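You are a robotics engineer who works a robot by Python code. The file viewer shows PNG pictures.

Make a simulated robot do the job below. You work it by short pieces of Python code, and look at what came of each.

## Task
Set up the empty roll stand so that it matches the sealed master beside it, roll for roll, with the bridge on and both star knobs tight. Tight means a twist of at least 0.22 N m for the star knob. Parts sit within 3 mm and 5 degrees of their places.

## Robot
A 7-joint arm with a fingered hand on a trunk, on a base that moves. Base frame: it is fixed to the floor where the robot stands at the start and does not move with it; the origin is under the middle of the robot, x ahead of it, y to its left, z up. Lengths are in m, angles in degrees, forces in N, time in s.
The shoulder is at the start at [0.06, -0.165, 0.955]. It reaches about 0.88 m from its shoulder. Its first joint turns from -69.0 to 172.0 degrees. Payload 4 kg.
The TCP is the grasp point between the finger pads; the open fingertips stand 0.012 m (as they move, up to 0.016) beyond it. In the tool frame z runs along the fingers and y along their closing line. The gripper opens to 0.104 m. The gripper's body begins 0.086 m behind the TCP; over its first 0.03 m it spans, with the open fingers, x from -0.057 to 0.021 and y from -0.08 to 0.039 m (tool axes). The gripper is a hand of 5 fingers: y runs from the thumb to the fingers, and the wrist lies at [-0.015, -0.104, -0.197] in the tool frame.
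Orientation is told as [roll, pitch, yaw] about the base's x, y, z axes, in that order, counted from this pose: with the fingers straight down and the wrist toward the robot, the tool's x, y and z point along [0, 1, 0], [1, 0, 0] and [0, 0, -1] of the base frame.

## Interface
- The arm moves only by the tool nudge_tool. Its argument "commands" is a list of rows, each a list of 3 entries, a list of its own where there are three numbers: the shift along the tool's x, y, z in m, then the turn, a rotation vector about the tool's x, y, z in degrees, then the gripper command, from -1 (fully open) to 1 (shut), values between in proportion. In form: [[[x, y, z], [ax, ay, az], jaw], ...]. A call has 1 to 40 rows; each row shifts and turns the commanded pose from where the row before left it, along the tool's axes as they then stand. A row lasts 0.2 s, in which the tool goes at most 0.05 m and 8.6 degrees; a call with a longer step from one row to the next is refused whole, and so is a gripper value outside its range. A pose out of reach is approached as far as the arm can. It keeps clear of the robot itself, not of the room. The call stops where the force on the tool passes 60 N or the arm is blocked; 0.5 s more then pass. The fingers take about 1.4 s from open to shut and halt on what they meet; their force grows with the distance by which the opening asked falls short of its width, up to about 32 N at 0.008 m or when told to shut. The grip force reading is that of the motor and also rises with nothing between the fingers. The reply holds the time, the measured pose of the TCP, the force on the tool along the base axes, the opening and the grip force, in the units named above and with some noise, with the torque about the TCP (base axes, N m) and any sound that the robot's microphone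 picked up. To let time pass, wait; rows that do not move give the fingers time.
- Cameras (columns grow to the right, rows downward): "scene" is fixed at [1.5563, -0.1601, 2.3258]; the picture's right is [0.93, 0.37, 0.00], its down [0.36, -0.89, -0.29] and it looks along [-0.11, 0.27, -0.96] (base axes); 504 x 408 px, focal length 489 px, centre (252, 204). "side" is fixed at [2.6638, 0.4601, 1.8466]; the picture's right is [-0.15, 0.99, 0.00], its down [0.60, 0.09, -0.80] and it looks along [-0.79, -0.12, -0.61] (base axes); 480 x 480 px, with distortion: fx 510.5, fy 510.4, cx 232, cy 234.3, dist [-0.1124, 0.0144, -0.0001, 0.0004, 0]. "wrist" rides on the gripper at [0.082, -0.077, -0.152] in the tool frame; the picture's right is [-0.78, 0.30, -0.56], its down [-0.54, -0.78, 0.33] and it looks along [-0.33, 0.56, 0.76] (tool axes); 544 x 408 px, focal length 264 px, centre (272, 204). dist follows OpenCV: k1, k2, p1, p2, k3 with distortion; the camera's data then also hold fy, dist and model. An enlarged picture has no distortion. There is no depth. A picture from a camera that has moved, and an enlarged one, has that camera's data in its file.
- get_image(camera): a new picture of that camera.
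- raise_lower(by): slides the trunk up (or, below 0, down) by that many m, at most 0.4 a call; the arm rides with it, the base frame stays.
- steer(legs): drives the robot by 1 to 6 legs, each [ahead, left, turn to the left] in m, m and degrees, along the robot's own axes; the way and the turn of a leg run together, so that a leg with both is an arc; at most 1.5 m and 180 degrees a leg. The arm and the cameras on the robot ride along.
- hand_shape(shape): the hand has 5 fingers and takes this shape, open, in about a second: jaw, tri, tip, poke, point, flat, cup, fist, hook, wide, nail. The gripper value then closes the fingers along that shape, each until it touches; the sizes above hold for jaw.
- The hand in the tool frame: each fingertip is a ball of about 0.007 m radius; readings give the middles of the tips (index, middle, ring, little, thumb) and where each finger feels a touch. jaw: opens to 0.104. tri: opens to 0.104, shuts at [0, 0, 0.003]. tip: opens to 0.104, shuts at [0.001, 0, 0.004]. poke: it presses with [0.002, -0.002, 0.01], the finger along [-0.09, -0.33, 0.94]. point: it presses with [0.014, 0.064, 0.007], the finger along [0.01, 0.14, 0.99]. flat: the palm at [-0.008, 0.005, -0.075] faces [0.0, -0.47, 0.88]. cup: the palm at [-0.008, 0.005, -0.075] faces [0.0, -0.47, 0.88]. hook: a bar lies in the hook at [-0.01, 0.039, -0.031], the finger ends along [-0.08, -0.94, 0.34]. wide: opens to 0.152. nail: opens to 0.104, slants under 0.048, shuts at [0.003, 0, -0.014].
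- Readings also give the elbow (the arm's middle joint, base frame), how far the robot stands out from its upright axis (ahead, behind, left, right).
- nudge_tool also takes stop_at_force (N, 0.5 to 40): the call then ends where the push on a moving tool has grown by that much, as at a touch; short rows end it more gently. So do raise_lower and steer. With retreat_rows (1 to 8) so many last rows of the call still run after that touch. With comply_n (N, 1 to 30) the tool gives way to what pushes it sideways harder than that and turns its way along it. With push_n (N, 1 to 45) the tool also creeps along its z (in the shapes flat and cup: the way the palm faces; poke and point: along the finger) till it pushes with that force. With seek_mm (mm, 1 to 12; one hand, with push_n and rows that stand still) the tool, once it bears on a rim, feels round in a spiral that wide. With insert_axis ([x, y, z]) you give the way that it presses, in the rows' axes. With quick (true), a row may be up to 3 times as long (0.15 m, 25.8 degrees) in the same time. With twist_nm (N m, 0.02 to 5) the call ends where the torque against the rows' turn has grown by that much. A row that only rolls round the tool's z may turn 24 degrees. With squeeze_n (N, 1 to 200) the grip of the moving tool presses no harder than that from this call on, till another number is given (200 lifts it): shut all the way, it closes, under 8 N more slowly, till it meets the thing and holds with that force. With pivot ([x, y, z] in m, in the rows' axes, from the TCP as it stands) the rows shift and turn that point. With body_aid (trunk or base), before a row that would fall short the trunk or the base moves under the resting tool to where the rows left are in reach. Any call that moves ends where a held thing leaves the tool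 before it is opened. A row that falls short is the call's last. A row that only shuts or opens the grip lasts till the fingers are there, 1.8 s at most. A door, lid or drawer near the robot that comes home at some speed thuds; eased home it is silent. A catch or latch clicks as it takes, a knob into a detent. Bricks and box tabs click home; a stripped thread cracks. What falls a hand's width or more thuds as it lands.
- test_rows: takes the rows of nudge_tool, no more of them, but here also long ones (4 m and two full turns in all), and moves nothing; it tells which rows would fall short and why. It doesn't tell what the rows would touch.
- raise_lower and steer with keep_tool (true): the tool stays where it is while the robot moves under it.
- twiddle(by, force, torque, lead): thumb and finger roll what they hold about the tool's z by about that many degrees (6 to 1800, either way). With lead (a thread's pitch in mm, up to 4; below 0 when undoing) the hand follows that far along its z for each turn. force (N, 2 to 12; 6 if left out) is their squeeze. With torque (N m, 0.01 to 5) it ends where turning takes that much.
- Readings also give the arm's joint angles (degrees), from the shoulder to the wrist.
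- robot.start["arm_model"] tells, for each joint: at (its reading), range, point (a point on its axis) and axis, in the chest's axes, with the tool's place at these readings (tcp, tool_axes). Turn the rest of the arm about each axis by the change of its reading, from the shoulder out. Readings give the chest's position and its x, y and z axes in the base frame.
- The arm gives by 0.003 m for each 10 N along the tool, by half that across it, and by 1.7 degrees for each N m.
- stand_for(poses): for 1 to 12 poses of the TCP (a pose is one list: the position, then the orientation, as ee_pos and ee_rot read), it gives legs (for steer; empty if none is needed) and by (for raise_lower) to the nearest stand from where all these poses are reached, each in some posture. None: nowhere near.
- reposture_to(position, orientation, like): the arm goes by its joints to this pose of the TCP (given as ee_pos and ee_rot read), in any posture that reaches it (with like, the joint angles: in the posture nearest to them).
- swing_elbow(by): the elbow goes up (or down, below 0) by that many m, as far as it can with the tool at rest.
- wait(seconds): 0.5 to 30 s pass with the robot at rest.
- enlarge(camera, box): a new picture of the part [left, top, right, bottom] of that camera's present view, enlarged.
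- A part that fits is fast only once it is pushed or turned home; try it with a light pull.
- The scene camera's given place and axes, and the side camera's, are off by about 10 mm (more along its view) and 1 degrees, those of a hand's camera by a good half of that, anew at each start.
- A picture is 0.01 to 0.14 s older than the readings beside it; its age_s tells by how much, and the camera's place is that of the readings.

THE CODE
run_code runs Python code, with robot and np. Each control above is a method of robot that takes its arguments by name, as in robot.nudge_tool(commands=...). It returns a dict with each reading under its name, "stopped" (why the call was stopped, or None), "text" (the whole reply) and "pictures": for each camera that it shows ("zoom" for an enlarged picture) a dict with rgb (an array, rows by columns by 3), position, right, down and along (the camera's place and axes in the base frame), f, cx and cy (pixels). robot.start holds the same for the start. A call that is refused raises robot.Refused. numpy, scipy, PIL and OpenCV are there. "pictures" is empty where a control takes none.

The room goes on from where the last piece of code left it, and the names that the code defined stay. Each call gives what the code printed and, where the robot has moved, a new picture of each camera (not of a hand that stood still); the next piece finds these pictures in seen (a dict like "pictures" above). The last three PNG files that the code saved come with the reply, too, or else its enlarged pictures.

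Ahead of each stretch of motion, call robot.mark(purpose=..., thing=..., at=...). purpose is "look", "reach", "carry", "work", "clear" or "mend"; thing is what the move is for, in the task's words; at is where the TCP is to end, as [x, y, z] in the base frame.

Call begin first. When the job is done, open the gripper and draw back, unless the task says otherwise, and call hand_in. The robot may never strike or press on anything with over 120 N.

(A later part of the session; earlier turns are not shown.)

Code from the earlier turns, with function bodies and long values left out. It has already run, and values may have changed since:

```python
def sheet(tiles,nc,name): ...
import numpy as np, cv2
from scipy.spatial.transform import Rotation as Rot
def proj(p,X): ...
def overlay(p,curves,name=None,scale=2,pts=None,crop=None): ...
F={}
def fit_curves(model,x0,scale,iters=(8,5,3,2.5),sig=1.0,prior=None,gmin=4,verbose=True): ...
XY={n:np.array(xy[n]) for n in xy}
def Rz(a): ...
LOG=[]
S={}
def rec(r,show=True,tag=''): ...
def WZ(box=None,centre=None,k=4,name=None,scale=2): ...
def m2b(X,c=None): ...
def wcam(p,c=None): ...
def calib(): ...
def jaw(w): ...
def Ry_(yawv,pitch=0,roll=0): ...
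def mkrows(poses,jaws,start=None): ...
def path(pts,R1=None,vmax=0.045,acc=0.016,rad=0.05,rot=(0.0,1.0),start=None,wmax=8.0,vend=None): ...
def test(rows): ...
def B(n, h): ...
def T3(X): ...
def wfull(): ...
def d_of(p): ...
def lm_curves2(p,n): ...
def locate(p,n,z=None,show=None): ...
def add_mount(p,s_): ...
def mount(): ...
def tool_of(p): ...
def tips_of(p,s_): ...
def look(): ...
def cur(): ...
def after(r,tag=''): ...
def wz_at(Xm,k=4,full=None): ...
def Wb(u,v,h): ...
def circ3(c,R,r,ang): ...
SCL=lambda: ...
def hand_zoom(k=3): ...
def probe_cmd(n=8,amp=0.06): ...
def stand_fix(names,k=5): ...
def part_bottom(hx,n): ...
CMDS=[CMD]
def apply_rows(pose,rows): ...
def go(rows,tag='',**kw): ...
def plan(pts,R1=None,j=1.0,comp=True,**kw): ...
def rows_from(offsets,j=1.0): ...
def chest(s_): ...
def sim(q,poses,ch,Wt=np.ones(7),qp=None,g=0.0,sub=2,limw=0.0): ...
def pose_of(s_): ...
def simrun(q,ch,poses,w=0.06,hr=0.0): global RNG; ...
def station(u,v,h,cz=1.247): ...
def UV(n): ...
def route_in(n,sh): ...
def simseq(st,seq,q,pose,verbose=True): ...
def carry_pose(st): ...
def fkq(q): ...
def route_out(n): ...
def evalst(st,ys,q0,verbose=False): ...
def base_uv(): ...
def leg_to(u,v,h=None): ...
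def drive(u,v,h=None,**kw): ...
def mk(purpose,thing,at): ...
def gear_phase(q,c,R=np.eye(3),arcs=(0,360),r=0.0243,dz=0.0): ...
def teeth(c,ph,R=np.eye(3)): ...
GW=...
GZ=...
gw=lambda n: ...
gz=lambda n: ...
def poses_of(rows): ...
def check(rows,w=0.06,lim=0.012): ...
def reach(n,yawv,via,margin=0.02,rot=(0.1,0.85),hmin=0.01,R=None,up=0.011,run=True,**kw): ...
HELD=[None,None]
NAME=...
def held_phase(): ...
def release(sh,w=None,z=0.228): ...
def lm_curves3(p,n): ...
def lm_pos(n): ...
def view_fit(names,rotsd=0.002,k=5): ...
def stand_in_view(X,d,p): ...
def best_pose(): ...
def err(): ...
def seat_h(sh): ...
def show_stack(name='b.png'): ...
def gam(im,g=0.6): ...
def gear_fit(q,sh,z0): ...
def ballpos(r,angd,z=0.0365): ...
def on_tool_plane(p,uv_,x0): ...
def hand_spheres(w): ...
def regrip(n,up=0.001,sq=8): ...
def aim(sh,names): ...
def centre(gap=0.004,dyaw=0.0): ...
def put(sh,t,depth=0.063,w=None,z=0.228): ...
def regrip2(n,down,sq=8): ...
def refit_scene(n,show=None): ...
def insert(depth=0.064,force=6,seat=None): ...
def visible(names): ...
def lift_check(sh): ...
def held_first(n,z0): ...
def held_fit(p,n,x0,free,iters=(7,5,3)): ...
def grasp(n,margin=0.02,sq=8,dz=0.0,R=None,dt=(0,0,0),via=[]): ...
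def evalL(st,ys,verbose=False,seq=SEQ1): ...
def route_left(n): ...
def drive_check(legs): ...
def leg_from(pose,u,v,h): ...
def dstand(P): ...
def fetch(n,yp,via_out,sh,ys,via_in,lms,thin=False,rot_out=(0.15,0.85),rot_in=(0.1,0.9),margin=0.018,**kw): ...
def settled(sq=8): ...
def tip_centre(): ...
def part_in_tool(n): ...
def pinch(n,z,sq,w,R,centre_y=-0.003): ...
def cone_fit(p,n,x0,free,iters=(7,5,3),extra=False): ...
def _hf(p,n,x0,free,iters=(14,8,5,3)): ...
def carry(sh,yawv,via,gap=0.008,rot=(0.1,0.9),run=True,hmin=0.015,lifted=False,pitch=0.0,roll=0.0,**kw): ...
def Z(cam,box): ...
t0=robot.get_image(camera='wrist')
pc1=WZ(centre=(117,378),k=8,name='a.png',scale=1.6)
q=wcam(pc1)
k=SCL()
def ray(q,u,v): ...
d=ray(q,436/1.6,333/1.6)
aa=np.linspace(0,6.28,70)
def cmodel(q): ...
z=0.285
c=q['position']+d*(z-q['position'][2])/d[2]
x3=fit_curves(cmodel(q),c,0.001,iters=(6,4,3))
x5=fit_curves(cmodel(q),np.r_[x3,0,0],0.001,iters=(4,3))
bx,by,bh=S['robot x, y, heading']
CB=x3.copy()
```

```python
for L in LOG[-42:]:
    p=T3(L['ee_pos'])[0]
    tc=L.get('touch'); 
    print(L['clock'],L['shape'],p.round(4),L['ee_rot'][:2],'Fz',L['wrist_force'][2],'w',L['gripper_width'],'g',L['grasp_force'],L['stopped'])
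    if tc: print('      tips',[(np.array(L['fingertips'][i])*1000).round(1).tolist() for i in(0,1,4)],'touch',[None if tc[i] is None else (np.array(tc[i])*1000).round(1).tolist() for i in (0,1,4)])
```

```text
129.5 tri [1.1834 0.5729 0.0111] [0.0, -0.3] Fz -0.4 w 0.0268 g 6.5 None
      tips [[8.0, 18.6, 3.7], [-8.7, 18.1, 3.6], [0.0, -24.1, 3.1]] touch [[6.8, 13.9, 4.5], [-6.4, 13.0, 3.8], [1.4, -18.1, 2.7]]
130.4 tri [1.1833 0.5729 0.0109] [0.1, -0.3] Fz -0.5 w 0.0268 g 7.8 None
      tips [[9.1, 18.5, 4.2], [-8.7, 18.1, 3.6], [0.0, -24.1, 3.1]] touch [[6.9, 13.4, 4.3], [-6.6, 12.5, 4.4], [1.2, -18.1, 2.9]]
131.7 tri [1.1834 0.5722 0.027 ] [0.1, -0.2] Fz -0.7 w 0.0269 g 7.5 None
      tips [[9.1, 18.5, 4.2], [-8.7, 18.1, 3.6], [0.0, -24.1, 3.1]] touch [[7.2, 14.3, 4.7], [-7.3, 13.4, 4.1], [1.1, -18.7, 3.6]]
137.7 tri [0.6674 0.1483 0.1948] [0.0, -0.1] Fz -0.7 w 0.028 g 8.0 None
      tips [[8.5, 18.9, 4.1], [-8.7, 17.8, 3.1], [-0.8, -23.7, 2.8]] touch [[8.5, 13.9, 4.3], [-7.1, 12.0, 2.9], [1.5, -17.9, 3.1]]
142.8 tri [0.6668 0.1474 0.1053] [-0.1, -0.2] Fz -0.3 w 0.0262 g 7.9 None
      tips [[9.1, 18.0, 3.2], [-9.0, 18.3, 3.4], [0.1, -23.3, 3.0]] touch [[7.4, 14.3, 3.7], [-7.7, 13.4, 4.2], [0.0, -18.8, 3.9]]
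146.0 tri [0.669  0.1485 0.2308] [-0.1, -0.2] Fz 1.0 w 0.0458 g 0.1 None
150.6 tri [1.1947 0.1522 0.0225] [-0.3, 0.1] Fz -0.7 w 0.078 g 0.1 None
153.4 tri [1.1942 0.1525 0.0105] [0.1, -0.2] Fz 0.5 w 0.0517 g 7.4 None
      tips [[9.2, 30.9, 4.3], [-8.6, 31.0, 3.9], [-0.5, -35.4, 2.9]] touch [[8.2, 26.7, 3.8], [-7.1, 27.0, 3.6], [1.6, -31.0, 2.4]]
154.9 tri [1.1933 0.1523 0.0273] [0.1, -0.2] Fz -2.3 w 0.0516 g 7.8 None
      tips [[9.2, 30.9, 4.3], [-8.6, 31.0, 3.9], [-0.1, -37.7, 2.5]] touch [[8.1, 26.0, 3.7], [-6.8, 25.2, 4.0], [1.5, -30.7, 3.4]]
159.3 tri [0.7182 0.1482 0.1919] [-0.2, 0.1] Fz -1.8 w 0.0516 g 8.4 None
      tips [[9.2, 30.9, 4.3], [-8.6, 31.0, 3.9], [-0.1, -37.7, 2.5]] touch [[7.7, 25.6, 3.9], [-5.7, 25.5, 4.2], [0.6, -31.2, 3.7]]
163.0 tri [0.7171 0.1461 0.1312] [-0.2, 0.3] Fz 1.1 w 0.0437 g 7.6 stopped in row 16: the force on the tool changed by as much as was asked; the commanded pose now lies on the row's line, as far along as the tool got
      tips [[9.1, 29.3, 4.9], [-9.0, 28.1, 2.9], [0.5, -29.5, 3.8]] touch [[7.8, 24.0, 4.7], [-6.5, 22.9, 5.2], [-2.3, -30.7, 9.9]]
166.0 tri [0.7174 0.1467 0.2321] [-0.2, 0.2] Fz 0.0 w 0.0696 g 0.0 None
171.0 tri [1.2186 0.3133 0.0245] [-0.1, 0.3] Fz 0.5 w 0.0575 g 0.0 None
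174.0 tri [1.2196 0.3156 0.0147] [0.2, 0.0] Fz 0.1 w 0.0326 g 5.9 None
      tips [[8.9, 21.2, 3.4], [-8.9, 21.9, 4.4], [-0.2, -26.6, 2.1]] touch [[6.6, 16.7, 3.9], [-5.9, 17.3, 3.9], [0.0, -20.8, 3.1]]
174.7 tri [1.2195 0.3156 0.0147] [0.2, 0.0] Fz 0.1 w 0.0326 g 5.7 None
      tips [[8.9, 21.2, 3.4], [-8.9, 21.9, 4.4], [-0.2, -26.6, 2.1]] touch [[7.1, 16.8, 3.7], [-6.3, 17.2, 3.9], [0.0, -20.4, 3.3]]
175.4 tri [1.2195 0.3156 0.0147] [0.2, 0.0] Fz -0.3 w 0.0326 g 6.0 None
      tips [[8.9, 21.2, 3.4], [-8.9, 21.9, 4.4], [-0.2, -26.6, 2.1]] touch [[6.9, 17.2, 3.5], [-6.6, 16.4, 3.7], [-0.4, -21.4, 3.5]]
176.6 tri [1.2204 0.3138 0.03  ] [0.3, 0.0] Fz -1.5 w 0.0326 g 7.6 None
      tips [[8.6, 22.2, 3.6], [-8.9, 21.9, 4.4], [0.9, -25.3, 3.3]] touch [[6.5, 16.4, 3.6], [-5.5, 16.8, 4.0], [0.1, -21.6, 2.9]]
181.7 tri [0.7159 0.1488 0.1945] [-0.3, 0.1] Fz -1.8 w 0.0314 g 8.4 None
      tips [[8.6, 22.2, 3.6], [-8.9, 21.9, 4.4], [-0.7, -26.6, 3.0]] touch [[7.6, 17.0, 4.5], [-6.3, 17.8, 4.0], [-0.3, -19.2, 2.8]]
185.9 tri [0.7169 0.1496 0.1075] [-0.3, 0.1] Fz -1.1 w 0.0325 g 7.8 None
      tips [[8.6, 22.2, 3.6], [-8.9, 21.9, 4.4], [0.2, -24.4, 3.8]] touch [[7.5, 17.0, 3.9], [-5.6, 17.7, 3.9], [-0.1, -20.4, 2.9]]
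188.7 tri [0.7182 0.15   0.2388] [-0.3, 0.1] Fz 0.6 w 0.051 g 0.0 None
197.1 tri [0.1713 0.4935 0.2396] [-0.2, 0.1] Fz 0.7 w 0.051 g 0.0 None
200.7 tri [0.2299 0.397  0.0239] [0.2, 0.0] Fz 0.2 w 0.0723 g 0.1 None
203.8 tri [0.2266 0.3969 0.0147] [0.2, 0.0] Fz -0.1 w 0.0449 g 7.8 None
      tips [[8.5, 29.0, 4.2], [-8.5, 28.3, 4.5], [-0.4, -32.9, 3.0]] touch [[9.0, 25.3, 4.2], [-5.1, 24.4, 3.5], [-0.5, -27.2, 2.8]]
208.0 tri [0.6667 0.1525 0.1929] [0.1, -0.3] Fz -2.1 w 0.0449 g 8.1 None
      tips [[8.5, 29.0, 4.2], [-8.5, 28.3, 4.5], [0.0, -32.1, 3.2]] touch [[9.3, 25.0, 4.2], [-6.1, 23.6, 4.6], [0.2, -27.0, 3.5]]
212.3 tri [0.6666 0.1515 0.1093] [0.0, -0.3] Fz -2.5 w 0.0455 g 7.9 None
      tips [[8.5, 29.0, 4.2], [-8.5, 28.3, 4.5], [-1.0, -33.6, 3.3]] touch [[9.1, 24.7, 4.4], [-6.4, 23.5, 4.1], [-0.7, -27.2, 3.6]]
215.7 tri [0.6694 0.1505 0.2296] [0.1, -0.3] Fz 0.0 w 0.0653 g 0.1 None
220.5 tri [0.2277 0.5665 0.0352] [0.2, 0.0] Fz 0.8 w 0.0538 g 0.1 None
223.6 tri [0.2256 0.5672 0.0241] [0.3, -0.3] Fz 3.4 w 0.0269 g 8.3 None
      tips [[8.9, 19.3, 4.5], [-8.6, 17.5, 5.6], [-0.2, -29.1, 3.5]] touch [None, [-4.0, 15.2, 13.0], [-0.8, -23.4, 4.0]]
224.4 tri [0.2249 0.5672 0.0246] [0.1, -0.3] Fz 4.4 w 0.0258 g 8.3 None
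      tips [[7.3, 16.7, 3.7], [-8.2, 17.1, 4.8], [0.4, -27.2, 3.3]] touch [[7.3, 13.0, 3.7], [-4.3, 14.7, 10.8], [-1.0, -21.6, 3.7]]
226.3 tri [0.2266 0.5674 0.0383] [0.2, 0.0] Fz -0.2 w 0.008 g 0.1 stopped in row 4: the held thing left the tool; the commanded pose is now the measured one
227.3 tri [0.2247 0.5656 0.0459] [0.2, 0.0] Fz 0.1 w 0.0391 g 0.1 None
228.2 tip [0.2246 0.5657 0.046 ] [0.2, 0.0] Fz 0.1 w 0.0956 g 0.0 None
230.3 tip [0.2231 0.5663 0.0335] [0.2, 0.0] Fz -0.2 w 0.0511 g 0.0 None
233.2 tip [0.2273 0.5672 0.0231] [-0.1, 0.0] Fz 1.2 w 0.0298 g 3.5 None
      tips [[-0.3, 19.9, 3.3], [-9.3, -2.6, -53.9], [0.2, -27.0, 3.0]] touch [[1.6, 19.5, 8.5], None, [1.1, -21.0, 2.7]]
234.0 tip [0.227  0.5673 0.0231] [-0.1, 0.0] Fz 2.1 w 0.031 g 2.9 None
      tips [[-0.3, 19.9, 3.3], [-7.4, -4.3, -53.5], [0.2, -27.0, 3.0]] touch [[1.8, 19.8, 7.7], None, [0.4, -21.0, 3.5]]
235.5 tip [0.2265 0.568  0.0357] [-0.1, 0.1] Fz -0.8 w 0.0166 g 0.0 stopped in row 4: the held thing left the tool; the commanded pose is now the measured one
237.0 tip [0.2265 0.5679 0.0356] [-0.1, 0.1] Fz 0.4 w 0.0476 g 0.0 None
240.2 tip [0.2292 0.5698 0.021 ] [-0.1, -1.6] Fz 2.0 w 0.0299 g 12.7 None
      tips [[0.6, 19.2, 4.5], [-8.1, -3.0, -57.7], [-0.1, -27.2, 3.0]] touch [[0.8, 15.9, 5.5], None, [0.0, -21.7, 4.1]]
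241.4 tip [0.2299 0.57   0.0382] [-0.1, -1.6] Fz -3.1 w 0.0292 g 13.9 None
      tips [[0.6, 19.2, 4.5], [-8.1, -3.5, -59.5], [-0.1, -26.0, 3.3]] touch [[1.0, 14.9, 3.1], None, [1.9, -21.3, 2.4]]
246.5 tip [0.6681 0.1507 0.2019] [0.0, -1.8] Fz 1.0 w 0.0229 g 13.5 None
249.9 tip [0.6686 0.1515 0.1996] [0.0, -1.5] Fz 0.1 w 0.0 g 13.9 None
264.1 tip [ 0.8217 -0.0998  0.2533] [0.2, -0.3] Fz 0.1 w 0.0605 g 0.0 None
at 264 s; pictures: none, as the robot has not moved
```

```python
for L in LOG:
    if L['shape']=='tri' and 'touch' not in L and L['gripper_width']>0.05: print(L['gripper_width'],[(np.array(L['fingertips'][i])*1000).round(1).tolist() for i in(0,1,4)])
xC=refit_scene('coneC'); XY['coneC']=0.5*(XY['coneC']+xC)
GZ['coneB']=GZ['coneC']=0.0105; GW['coneB']=GW['coneC']=0.057
mk('reach',NAME['coneC'],B('coneC',0.0105))
r=robot.hand_shape(shape='tri'); after(r,'shape')
r=reach('coneC',10,[Wb(0.66,0.22,0.25),B('coneC',0.13)],margin=0.014,R=Ry_(10,pitch=-1.2),up=0.021)
hx=part_in_tool('coneC'); print(r['fingertips'])
```

```text
0.1021 [[9.1, 58.3, 3.0], [-9.0, 59.4, 4.1], [-0.3, -59.5, 1.8]]
0.1021 [[9.1, 58.3, 3.0], [-9.0, 59.4, 4.1], [-0.4, -60.3, 2.2]]
0.1021 [[9.1, 58.3, 3.0], [-9.0, 59.4, 4.1], [-0.4, -60.3, 2.2]]
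0.0757 [[9.2, 44.6, 3.7], [-7.5, 45.3, 3.8], [0.2, -46.8, 2.9]]
0.0741 [[7.3, 44.0, 4.2], [-8.8, 44.5, 3.8], [0.0, -44.9, 3.4]]
0.0741 [[7.3, 44.0, 4.2], [-8.8, 44.5, 3.8], [0.0, -44.9, 3.4]]
0.0741 [[7.3, 44.0, 4.2], [-8.8, 44.5, 3.8], [0.0, -44.9, 3.4]]
0.0742 [[7.3, 44.0, 4.2], [-8.8, 44.5, 3.8], [0.0, -44.9, 3.4]]
0.0683 [[9.1, 40.1, 4.6], [-9.3, 41.4, 4.4], [-0.1, -42.4, 2.5]]
0.0972 [[8.8, 58.0, 3.2], [-9.1, 58.7, 3.8], [0.0, -58.7, 1.8]]
0.0968 [[8.5, 59.0, 3.7], [-9.1, 58.7, 3.8], [0.0, -58.7, 1.8]]
0.0514 [[9.0, 33.1, 3.7], [-8.9, 33.2, 3.7], [-0.4, -34.4, 2.9]]
0.078 [[9.2, 45.4, 4.6], [-9.1, 44.5, 4.3], [0.5, -46.8, 2.7]]
0.0696 [[9.4, 42.0, 3.3], [-9.0, 43.1, 4.0], [0.1, -43.4, 2.9]]
0.0575 [[9.0, 36.0, 4.0], [-9.1, 36.4, 4.5], [0.0, -36.4, 3.5]]
0.051 [[9.1, 33.1, 3.9], [-9.4, 32.8, 4.2], [0.5, -34.2, 3.0]]
0.051 [[9.1, 33.1, 3.9], [-9.4, 32.8, 4.2], [0.5, -34.2, 3.0]]
0.0723 [[9.1, 41.4, 3.6], [-8.6, 43.5, 4.2], [0.7, -44.2, 3.3]]
0.0653 [[9.2, 39.6, 3.8], [-9.1, 40.0, 3.9], [-0.4, -40.5, 3.6]]
0.0538 [[8.9, 34.0, 4.3], [-7.7, 33.4, 4.6], [-0.1, -35.2, 2.7]]
fit med res 0.4 n 160 / 160
moved mm [-0.2036  0.0011]
shape t=265.0 stop=None tcp=[ 0.8227 -0.1002  0.2526] rpy=[ 0.1 -0.3 34.9] F=[-0.2, -0.4, 0.4] T=[0.02, 0.01, 0.04] w=0.097 g=0.1
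     q [101.8, -7.0, -91.7, 113.2, 67.0, -101.3, 118.8] elbow [0.59 0.1  0.49] base [ 0.45  -0.284] -12.4 cz 1.2676 
sim [  76.   38. -103.   46.   64.  -39.   55.] [0.35 0.2  0.35] {'armM': 0.213, 'armS': 0.2, 'handM': 0.129, 'handS': 0.064, 'err': 0.0, 'tab': 0.188, 'dq': 10.559}
21 rows: every row is in reach
reach t=270.4 stop=None tcp=[0.5748 0.5391 0.0319] rpy=[ 0.2 -1.3  9.8] F=[-0.7, 0.3, 0.9] T=[0.02, -0.01, 0.01] w=0.0705 g=0.1
     q [77.6, 39.4, -102.1, 50.2, 61.4, -41.0, 57.0] elbow [0.34 0.2  0.35] base [ 0.45  -0.284] -12.4 cz 1.2578 
     true-cmd mm [ 0.3  0.1 -0.3] deg [ 0.11 -0.23 -0.09]
fit med res 0.51 n 155 / 155
held coneC top centre mm [-0.4 -0.8  9.5] tilt [0. 0.] size 0.0
[[0.0084, 0.0421, 0.0044], [-0.0084, 0.0433, 0.0044], [-0.0246, -0.007, -0.0552], [-0.0357, -0.0084, -0.0608], [0.0002, -0.0428, 0.0029]]
at 270 s; pictures: scene, wrist, side, b.png
```

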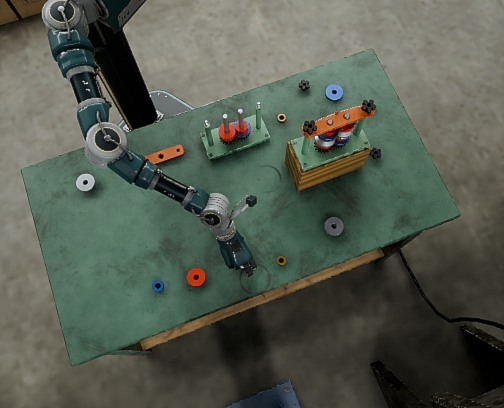

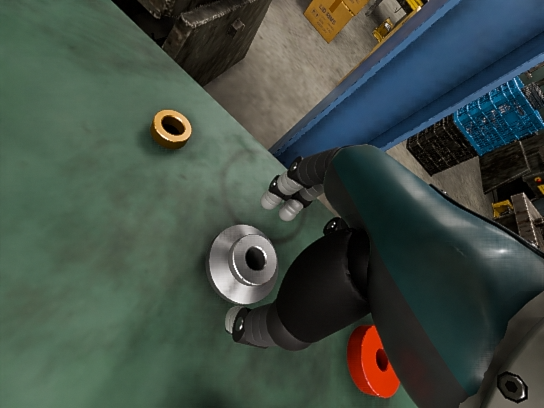

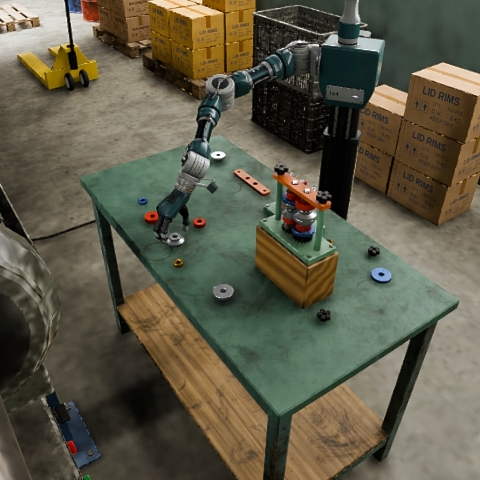

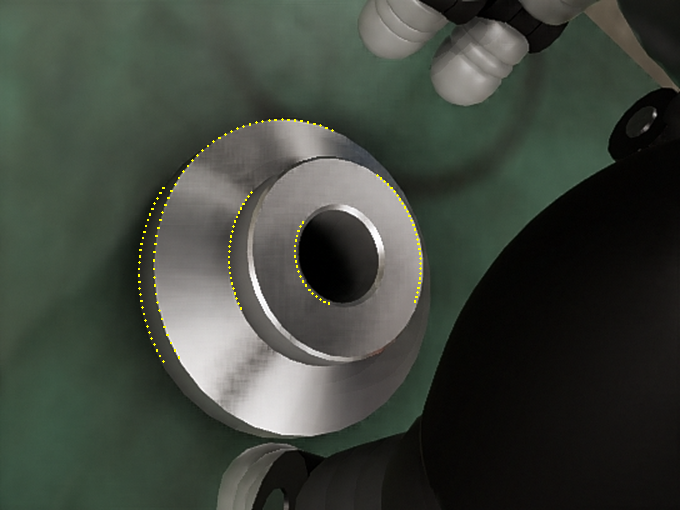

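```python
def touch_down(cxy,zsurf,R,w=0.066,cy=-0.002,force=2.0):
    c0=CMDS[0][0]; e=err()[0]; off=R@[0,cy,0]
    p1=np.r_[cxy-off[:2],zsurf+0.0145]
    rows=plan([p1],R,j=jaw(w),vmax=0.007,acc=0.007,vend=0.002)
    rows+=[[[0,0,0.0012],[0,0,0],jaw(w)]]*7
    r=go(rows,'down',stop_at_force=force); print('     tcp over surface',round(best_pose()[0][2]-zsurf,4),r['fingertips']); return r
tb,Rt=best_pose(); c=tb+Rt@hx[:3]; zs=B('coneC',0)[2]
r=touch_down(c[:2],zs,Ry_(10,pitch=-1.2))
hx=part_in_tool('coneC')
```

```text
down t=272.7 stop=stopped in row 9: the force on the tool changed by as much as was asked; the commanded pose now lies on the row's line, as far along as the tool got tcp=[0.5751 0.5403 0.0121] rpy=[-0.1 -0.9  9.9] F=[0.0, -0.3, 0.4] T=[0.0, 0.05, -0.01] w=0.0658 g=0.1
     q [75.2, 37.3, -101.3, 45.9, 62.4, -39.4, 55.0] elbow [0.35 0.2  0.34] base [ 0.45  -0.284] -12.4 cz 1.2578 {'touch': [None, None, None, None, [0.0033, -0.0459, 0.0106]], 'stopped in row 9': "the force on the tool changed by as much as was asked; the commanded pose now lies on the row's line, as far along as the tool got"}
cmd-true mm [-0.3 -0.6 -0.6] deg [-0.17 -0.35  0.2 ] rms 0.86 8
     true-cmd mm [-0.2  0.3  0. ] deg [ 0.18  0.45 -0.21]
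     tcp over surface 0.0114 [[0.008, 0.0401, 0.0043], [-0.0088, 0.0394, 0.0038], [-0.0246, -0.007, -0.0552], [-0.0361, -0.0079, -0.0615], [0.0, -0.0404, 0.0038]]
fit med res 0.63 n 145 / 155
held coneC top centre mm [  0.1  -0.6 -10.3] tilt [0. 0.] size 0.0
at 273 s; pictures: scene, wrist, side, b.png
```

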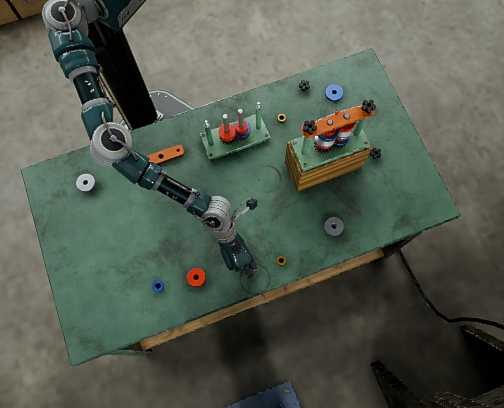

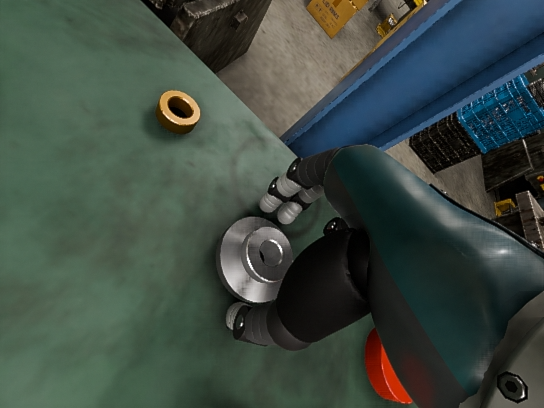

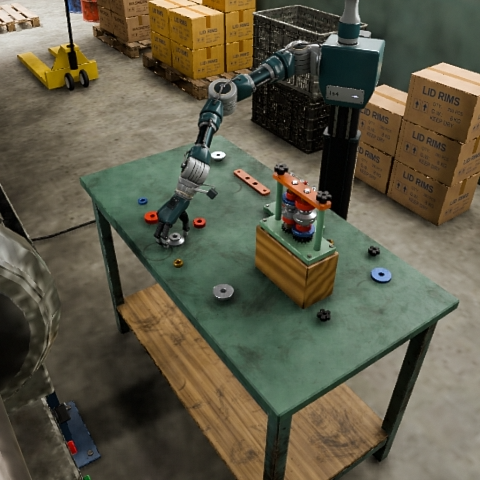

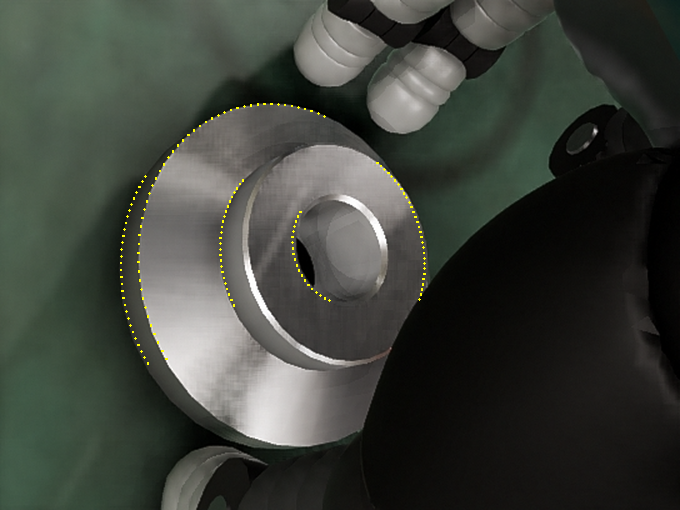

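```python
def fing(r):
    tc=r.get('touch') or [None]*5
    print('      tips',[(np.array(r['fingertips'][i])*1000).round(1).tolist() for i in(0,1,4)],'touch',[None if tc[i] is None else (np.array(tc[i])*1000).round(1).tolist() for i in (0,1,4)])
Z0=[[0,0,0],[0,0,0]]
r=go([Z0+[jaw(0.066)]]*2+[Z0+[1.0]]*4,'close',squeeze_n=10,push_n=3); fing(r)
print('tcp over surface',round(best_pose()[0][2]-zs,4))
hx=part_in_tool('coneC')
```

```text
close t=275.0 stop=None tcp=[0.5735 0.5407 0.0115] rpy=[-0.1 -0.7  9.8] F=[-0.5, 0.4, 3.5] T=[0.06, 0.1, -0.01] w=0.0486 g=9.8
     q [75.1, 37.0, -101.2, 45.4, 62.6, -39.4, 54.7] elbow [0.35 0.2  0.33] base [ 0.45  -0.284] -12.4 cz 1.2578 {'mean force': [-0.51, 0.49, 2.66], 'touch': [[0.007, 0.0255, 0.0043], [-0.0075, 0.0259, 0.0037], None, None, [0.0001, -0.0323, 0.0046]]}
cmd-true mm [ 0.5  1.1 -1.6] deg [-0.28 -0.25  0.3 ] rms 0.85 6
     true-cmd mm [-0.5  0.2  1.5] deg [ 0.24  0.23 -0.19]
      tips [[9.5, 30.9, 4.0], [-9.5, 30.9, 3.8], [0.8, -35.1, 3.2]] touch [[7.0, 25.5, 4.3], [-7.5, 25.9, 3.7], [0.1, -32.3, 4.6]]
tcp over surface 0.0111
fit med res 0.62 n 150 / 155
held coneC top centre mm [ -1.   -1.4 -10.6] tilt [0. 0.] size 0.0
at 275 s; pictures: scene, wrist, side, b.png
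```

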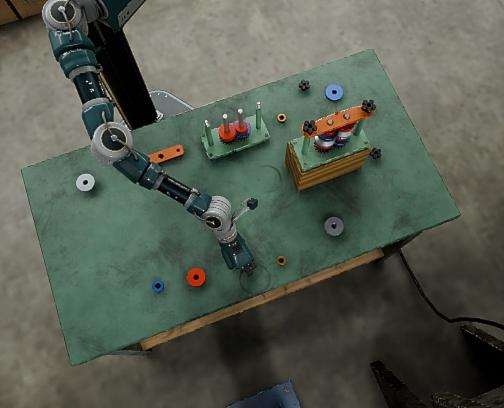

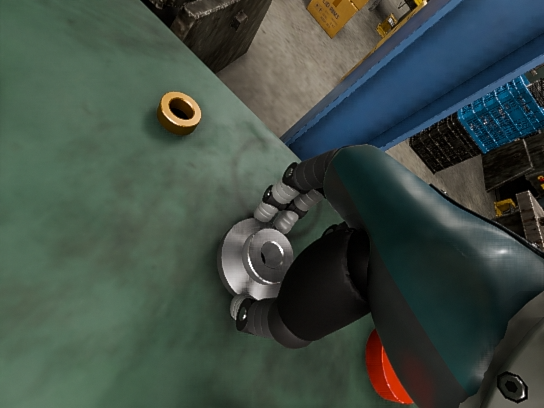

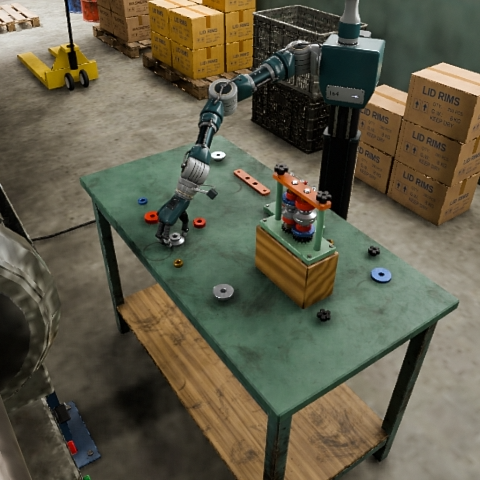

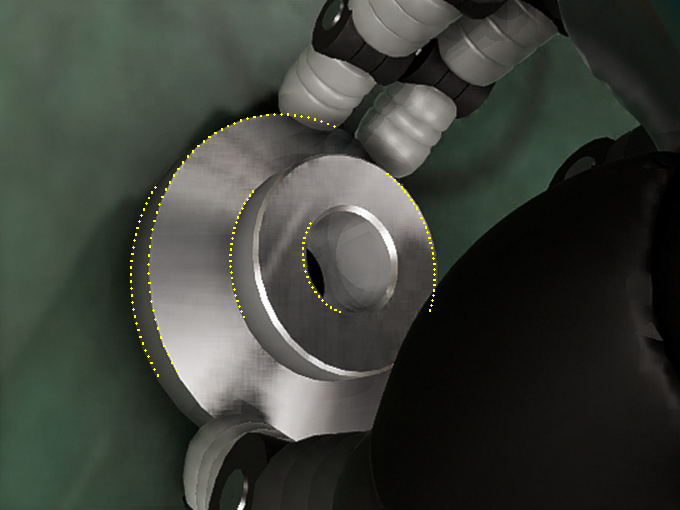

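```python
HELD[:]=['coneC',hx]; mk('carry',NAME['coneC'],m2b(F['A'])-[0,0,0.06])
r=go(rows_from([[0,0,0.0015],[0,0,0.004],[0,0,0.007],[0,0,0.011]]),'lift'); fing(r)
if not r['stopped']:
    x1,im1=cone_fit(hand_zoom(3.2),'coneC',hx,[0,1,2,3,4],iters=(7,5,3))
    r=robot.wait(seconds=4); after(r,'hold'); fing(r)
    x2,im2=cone_fit(hand_zoom(3.2),'coneC',x1,[0,1,2,3,4],iters=(7,5,3)); sheet([im1,im2],2,'a.png')
```

```text
lift t=276.3 stop=None tcp=[0.5746 0.5411 0.0219] rpy=[-0.1 -0.9  9.8] F=[0.1, -0.1, 2.0] T=[-0.03, -0.05, -0.05] w=0.036 g=5.3
     q [76.0, 37.7, -101.0, 46.7, 62.1, -40.4, 55.0] elbow [0.35 0.2  0.34] base [ 0.45  -0.284] -12.4 cz 1.2578 {'touch': [None, [-0.0039, 0.022, 0.011], None, None, [-0.0003, -0.0177, 0.0019]]}
     true-cmd mm [ 0.9 -0.6  0.8] deg [ 0.01  0.15 -0.3 ]
      tips [[7.5, 21.1, 2.2], [-8.4, 24.7, 2.9], [-0.2, -25.3, 1.7]] touch [None, [-3.9, 22.0, 11.0], [-0.3, -17.7, 1.9]]
fit med res 0.41 n 99 / 155
held coneC top centre mm [  1.   -2.  -14.3] tilt [ 4.5 -0.7] size 0.0
hold t=280.3 stop=None tcp=[0.5746 0.541  0.022 ] rpy=[-0.2 -1.   9.8] F=[0.8, -0.7, 3.4] T=[-0.06, -0.01, 0.01] w=0.0344 g=5.4
     q [76.1, 37.7, -101.0, 46.8, 62.0, -40.3, 55.1] elbow [0.35 0.2  0.34] base [ 0.45  -0.284] -12.4 cz 1.2578 {'mean force': [0.49, -0.97, 2.35], 'touch': [[0.0065, 0.0162, 0.0039], [-0.004, 0.0221, 0.0114], None, None, [0.0004, -0.0183, 0.0037]]}
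      tips [[7.5, 21.1, 4.1], [-8.4, 24.7, 2.9], [-0.2, -24.3, 2.2]] touch [[6.5, 16.2, 3.9], [-4.0, 22.1, 11.4], [0.4, -18.3, 3.7]]
fit med res 0.52 n 104 / 155
held coneC top centre mm [  1.8  -1.7 -14.8] tilt [ 6.9 -3.7] size 0.0
at 280 s; pictures: scene, wrist, side, a.png
```

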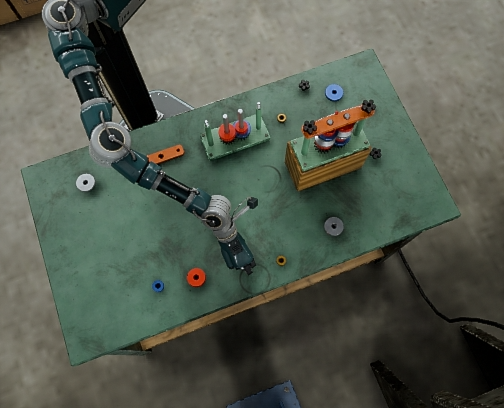

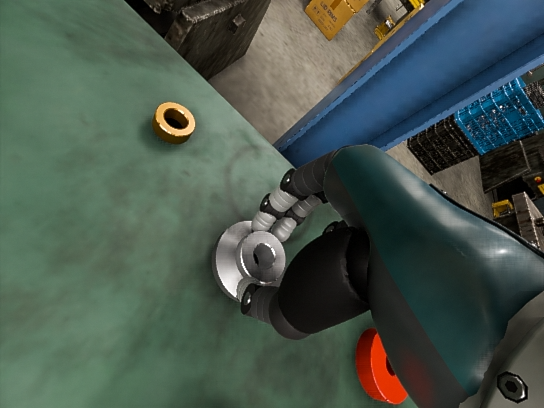

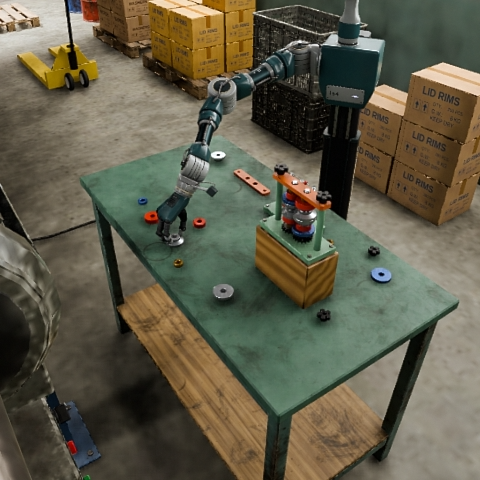

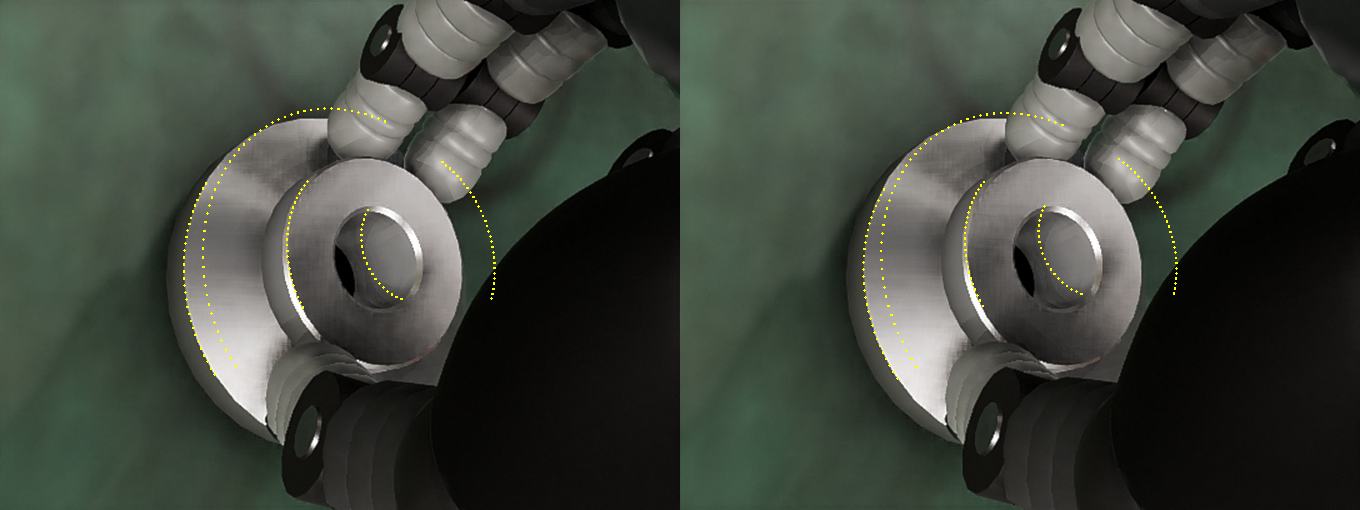

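```python
x3,im=cone_fit(hand_zoom(3.2),'coneC',[1.5e-3,-3e-3,0.0,0,0,0],[0,1,2],iters=(16,10,6,4,3)); im.save('a.png')
print('tcp over table by picture',round(x3[2]+0.022*SCL(),4),'by pose',round(best_pose()[0][2]-zs,4))
tb,Rt=best_pose(); cC=tb+Rt@x3[:3]
tgt=np.r_[cC[:2]-(Rt@[0,-0.003,0])[:2],zs+0.041]; mk('mend',NAME['coneC'],np.r_[tgt[:2],zs+0.022])
r=go([Z0+[jaw(0.05)]]+plan([tgt],Ry_(10,pitch=-1.5),j=jaw(0.05),vmax=0.012,acc=0.01),'up')
r=robot.hand_shape(shape='tip'); after(r,'shape')
tgt[2]=zs+0.030
r=go(plan([tgt],Ry_(10,pitch=-1.5),j=jaw(0.048),vmax=0.004,acc=0.004)+[Z0+[jaw(0.048)]],'down'); fing(r)
hx=part_in_tool('coneC'); x3,im=cone_fit(hand_zoom(3.2),'coneC',hx,[0,1,2],iters=(6,4,3)); im.save('b.png')
```

```text
fit med res 0.4 n 154 / 155
held coneC top centre mm [-0.4 -1.3 -2.5] tilt [0. 0.] size 0.0
tcp over table by picture 0.0192 by pose 0.0216
up t=282.3 stop=None tcp=[0.575  0.5425 0.0407] rpy=[ 0.  -1.4 10.3] F=[-0.8, -0.3, 0.2] T=[-0.03, 0.01, 0.01] w=0.0505 g=0.1
     q [77.7, 39.7, -100.5, 50.2, 61.2, -41.9, 55.3] elbow [0.34 0.2  0.35] base [ 0.45  -0.284] -12.4 cz 1.2578 
     true-cmd mm [ 0.1 -0.  -0.1] deg [0.09 0.17 0.12]
shape t=283.2 stop=None tcp=[0.575  0.5424 0.0407] rpy=[ 0.  -1.4 10.3] F=[0.2, -0.6, 0.3] T=[0.0, 0.01, 0.0] w=0.0905 g=0.0
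     q [77.7, 39.7, -100.5, 50.3, 61.2, -41.9, 55.3] elbow [0.34 0.2  0.35] base [ 0.45  -0.284] -12.4 cz 1.2578 
down t=285.3 stop=None tcp=[0.5739 0.5441 0.0306] rpy=[-0.2 -1.8  9.9] F=[-0.2, -0.5, 0.7] T=[-0.01, 0.01, -0.01] w=0.049 g=2.5
     q [76.7, 38.8, -100.4, 48.7, 60.4, -41.0, 56.1] elbow [0.34 0.2  0.34] base [ 0.45  -0.284] -12.4 cz 1.2578 
     true-cmd mm [ 0.1 -0.4 -0.3] deg [-0.24  0.07  0.03]
      tips [[0.6, 30.0, 3.4], [-8.6, -4.1, -48.0], [0.2, -33.3, 3.0]] touch [None, None, None]
fit med res 0.44 n 135 / 155
held coneC top centre mm [ 0.  -2.6  8. ] tilt [0. 0.] size 0.0
fit med res 0.37 n 142 / 155
held coneC top centre mm [ 0.3 -3.2  6.7] tilt [0. 0.] size 0.0
at 285 s; pictures: scene, wrist, side, a.png, b.png
```

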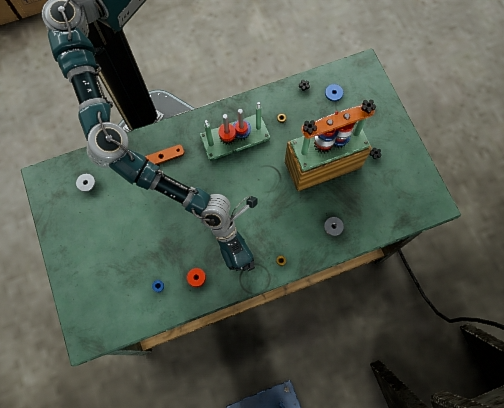

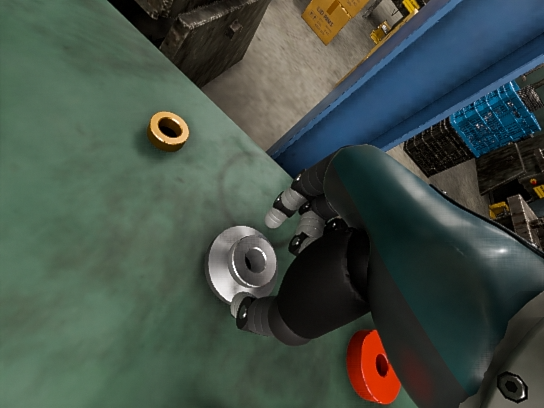

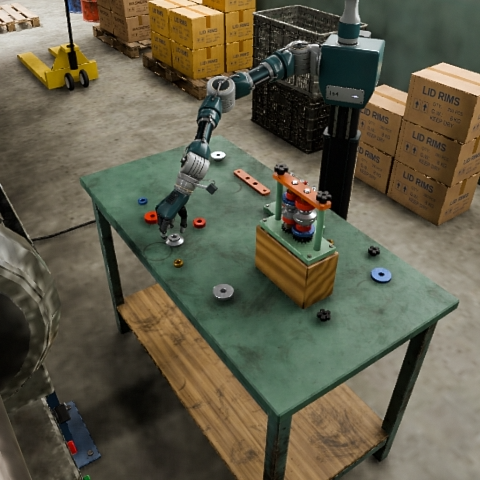

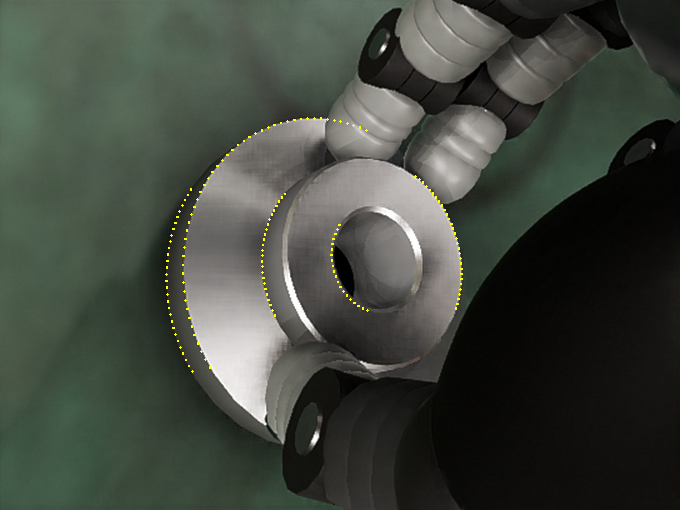

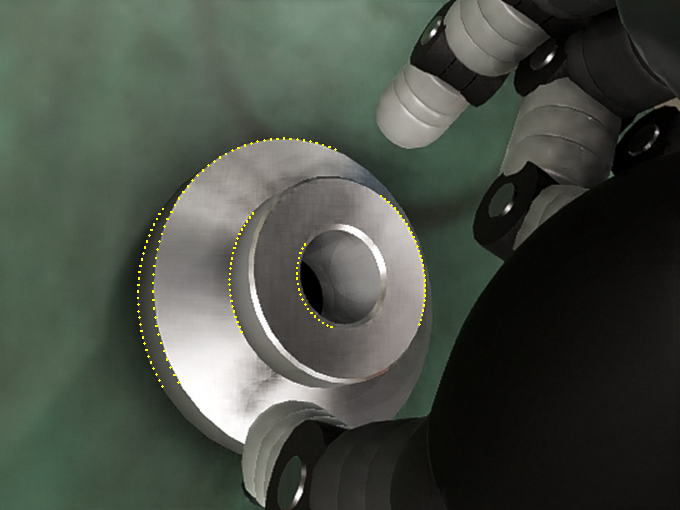

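```python
hx=pinch('coneC',0.0220,9,0.046,Ry_(10,pitch=-1.2)); fing(LOG[-1])
x0,im0=cone_fit(hand_zoom(3.5),'coneC',np.r_[hx[:5],0.008],[0,1,2,3,4],iters=(6,4,3)); im0.save('a.png')
```

```text
fit med res 0.44 n 135 / 155
held coneC top centre mm [ 0.  -2.6  8. ] tilt [0. 0.] size 0.0
pinch t=288.0 stop=None tcp=[0.5741 0.5439 0.0225] rpy=[ 0.1 -1.3  9.8] F=[0.2, -0.6, -0.7] T=[0.04, -0.01, 0.02] w=0.0295 g=9.3
     q [75.7, 37.9, -99.9, 46.6, 61.7, -40.2, 54.6] elbow [0.35 0.2  0.34] base [ 0.45  -0.284] -12.4 cz 1.2578 {'mean force': [0.0, -0.29, 0.12], 'touch': [[0.0008, 0.0139, 0.0045], None, None, None, [-0.0001, -0.0208, 0.0024]]}
     true-cmd mm [ 0.3 -0.3  0.9] deg [-0.22  0.02 -0.11]
     tips [[-0.0002, 0.019, 0.0031], [-0.0073, -0.0037, -0.0551], [-0.0236, -0.0077, -0.063], [-0.0356, -0.0078, -0.0681], [0.0002, -0.0259, 0.0031]] tcp over table 0.0225 settled True
fit med res 0.53 n 150 / 155
held coneC top centre mm [-0.3 -2.9  0.8] tilt [0. 0.] size 0.0
fit med res 0.34 n 149 / 155
held coneC top centre mm [-0.9 -2.9  0.8] tilt [0. 0.] size 0.0162
     tip centre [ 0.  -2.9]
      tips [[-0.2, 19.0, 3.1], [-7.3, -3.7, -55.1], [0.2, -25.9, 3.1]] touch [[0.8, 13.9, 4.5], None, [-0.1, -20.8, 2.4]]
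fit med res 0.32 n 152 / 155
held coneC top centre mm [-0.3 -3.4 -0.9] tilt [1.2 1.1] size 0.008
at 288 s; pictures: scene, wrist, side, b.png, a.png
```

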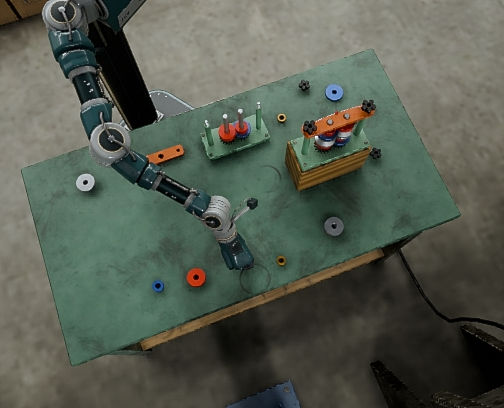

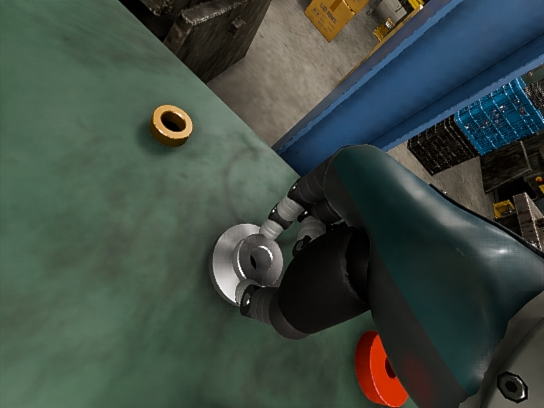

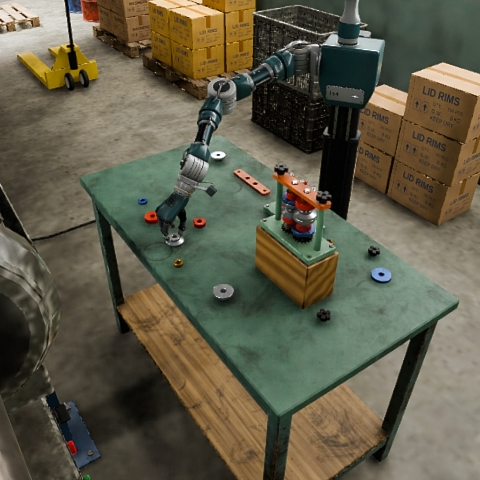

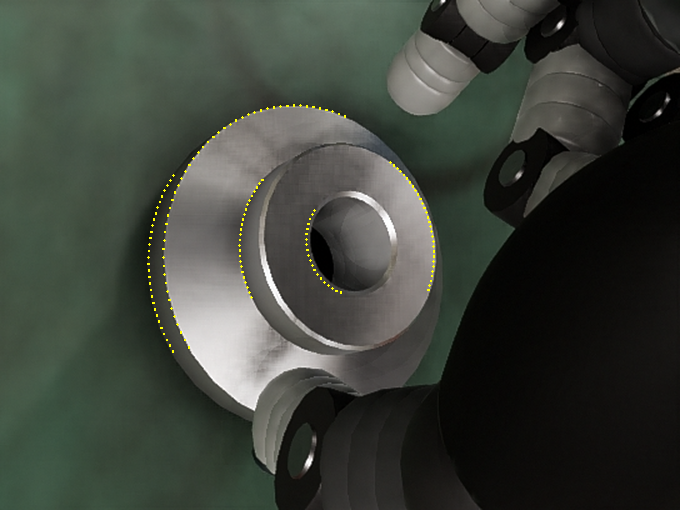

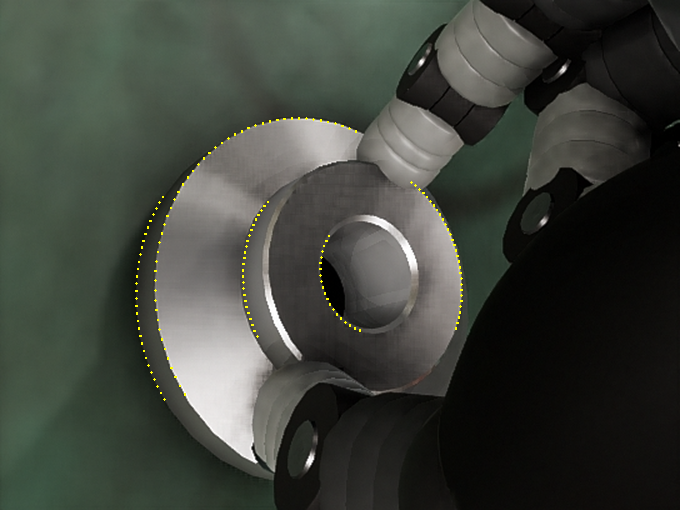

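```python
mk('carry',NAME['coneC'],m2b(F['A'])-[0,0,0.017])
r=go(rows_from([[0,0,0.0015],[0,0,0.004],[0,0,0.007]]),'lift'); fing(r)
xs=[x0]; ims=[]
for i in range(5):
    if r['stopped'] or 'touch' not in r: break
    xi,im=cone_fit(hand_zoom(3.5),'coneC',xs[-1],[0,1,2,3,4],iters=(7,4,3)); xs.append(xi); ims.append(im)
    if abs(xi[0]-x0[0])>0.002 or xi[2]-x0[2]>0.0016: break
    r=robot.wait(seconds=1.5); rec(r,False); print(r['clock'],r['mean force'],r['grasp_force'],r['gripper_width']); fing(r)
if ims: sheet([ims[0],ims[-1]],2,'a.png')
```

```text
lift t=289.3 stop=None tcp=[0.576  0.5443 0.0297] rpy=[ 0.2 -1.3  9.9] F=[0.6, 0.5, -1.9] T=[0.0, -0.05, 0.02] w=0.0295 g=9.6
     q [76.3, 38.4, -99.7, 47.7, 61.4, -41.0, 54.8] elbow [0.34 0.2  0.35] base [ 0.45  -0.284] -12.4 cz 1.2578 {'touch': [[0.0006, 0.0135, 0.0044], None, None, None, [-0.0002, -0.0211, 0.0028]]}
     true-cmd mm [0.5 0.6 0.1] deg [-0.21 -0.11 -0.05]
      tips [[0.7, 18.1, 4.4], [-8.3, -2.5, -58.8], [0.2, -25.9, 3.1]] touch [[0.6, 13.5, 4.4], None, [-0.2, -21.1, 2.8]]
fit med res 0.26 n 153 / 155
held coneC top centre mm [-0.4 -3.8 -0.5] tilt [0.3 2.5] size 0.008
290.8 [0.45, -0.21, -2.62] 9.1 0.029
      tips [[0.2, 19.0, 4.1], [-8.3, -2.5, -58.8], [-0.8, -26.4, 3.8]] touch [[1.4, 15.2, 3.9], None, [-1.6, -20.1, 3.6]]
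fit med res 0.3 n 154 / 155
held coneC top centre mm [-0.7 -3.2 -0.5] tilt [1.1 2.3] size 0.008
292.3 [-0.02, -0.06, -2.64] 9.3 0.0292
      tips [[0.2, 19.0, 4.1], [-8.3, -2.5, -58.8], [0.5, -25.8, 3.2]] touch [[0.6, 15.2, 4.4], None, [-1.1, -20.2, 2.6]]
fit med res 0.27 n 154 / 155
held coneC top centre mm [-0.4 -3.  -0.5] tilt [1.6 2.2] size 0.008
293.8 [0.2, -0.13, -2.75] 9.0 0.0291
      tips [[0.2, 19.0, 4.1], [-8.3, -2.5, -58.8], [0.5, -26.4, 3.1]] touch [[1.7, 16.0, 4.4], None, [-1.0, -19.9, 2.9]]
fit med res 0.26 n 153 / 155
held coneC top centre mm [ 0.1 -3.1 -0.3] tilt [1.1 2.6] size 0.008
295.3 [-0.06, 0.07, -2.57] 9.3 0.0291
      tips [[0.2, 19.0, 4.1], [-8.3, -2.5, -58.8], [0.5, -26.4, 3.1]] touch [[0.0, 15.1, 4.1], None, [0.6, -20.3, 3.0]]
fit med res 0.25 n 153 / 155
held coneC top centre mm [ 0.1 -3.1 -0.3] tilt [1.1 2.6] size 0.008
296.8 [-0.39, -0.18, -2.5] 8.9 0.0291
      tips [[0.2, 19.0, 4.1], [-8.3, -2.5, -58.8], [0.5, -26.4, 3.1]] touch [[1.2, 14.7, 4.4], None, [-0.6, -20.1, 2.7]]
at 297 s; pictures: scene, wrist, side, a.png
```

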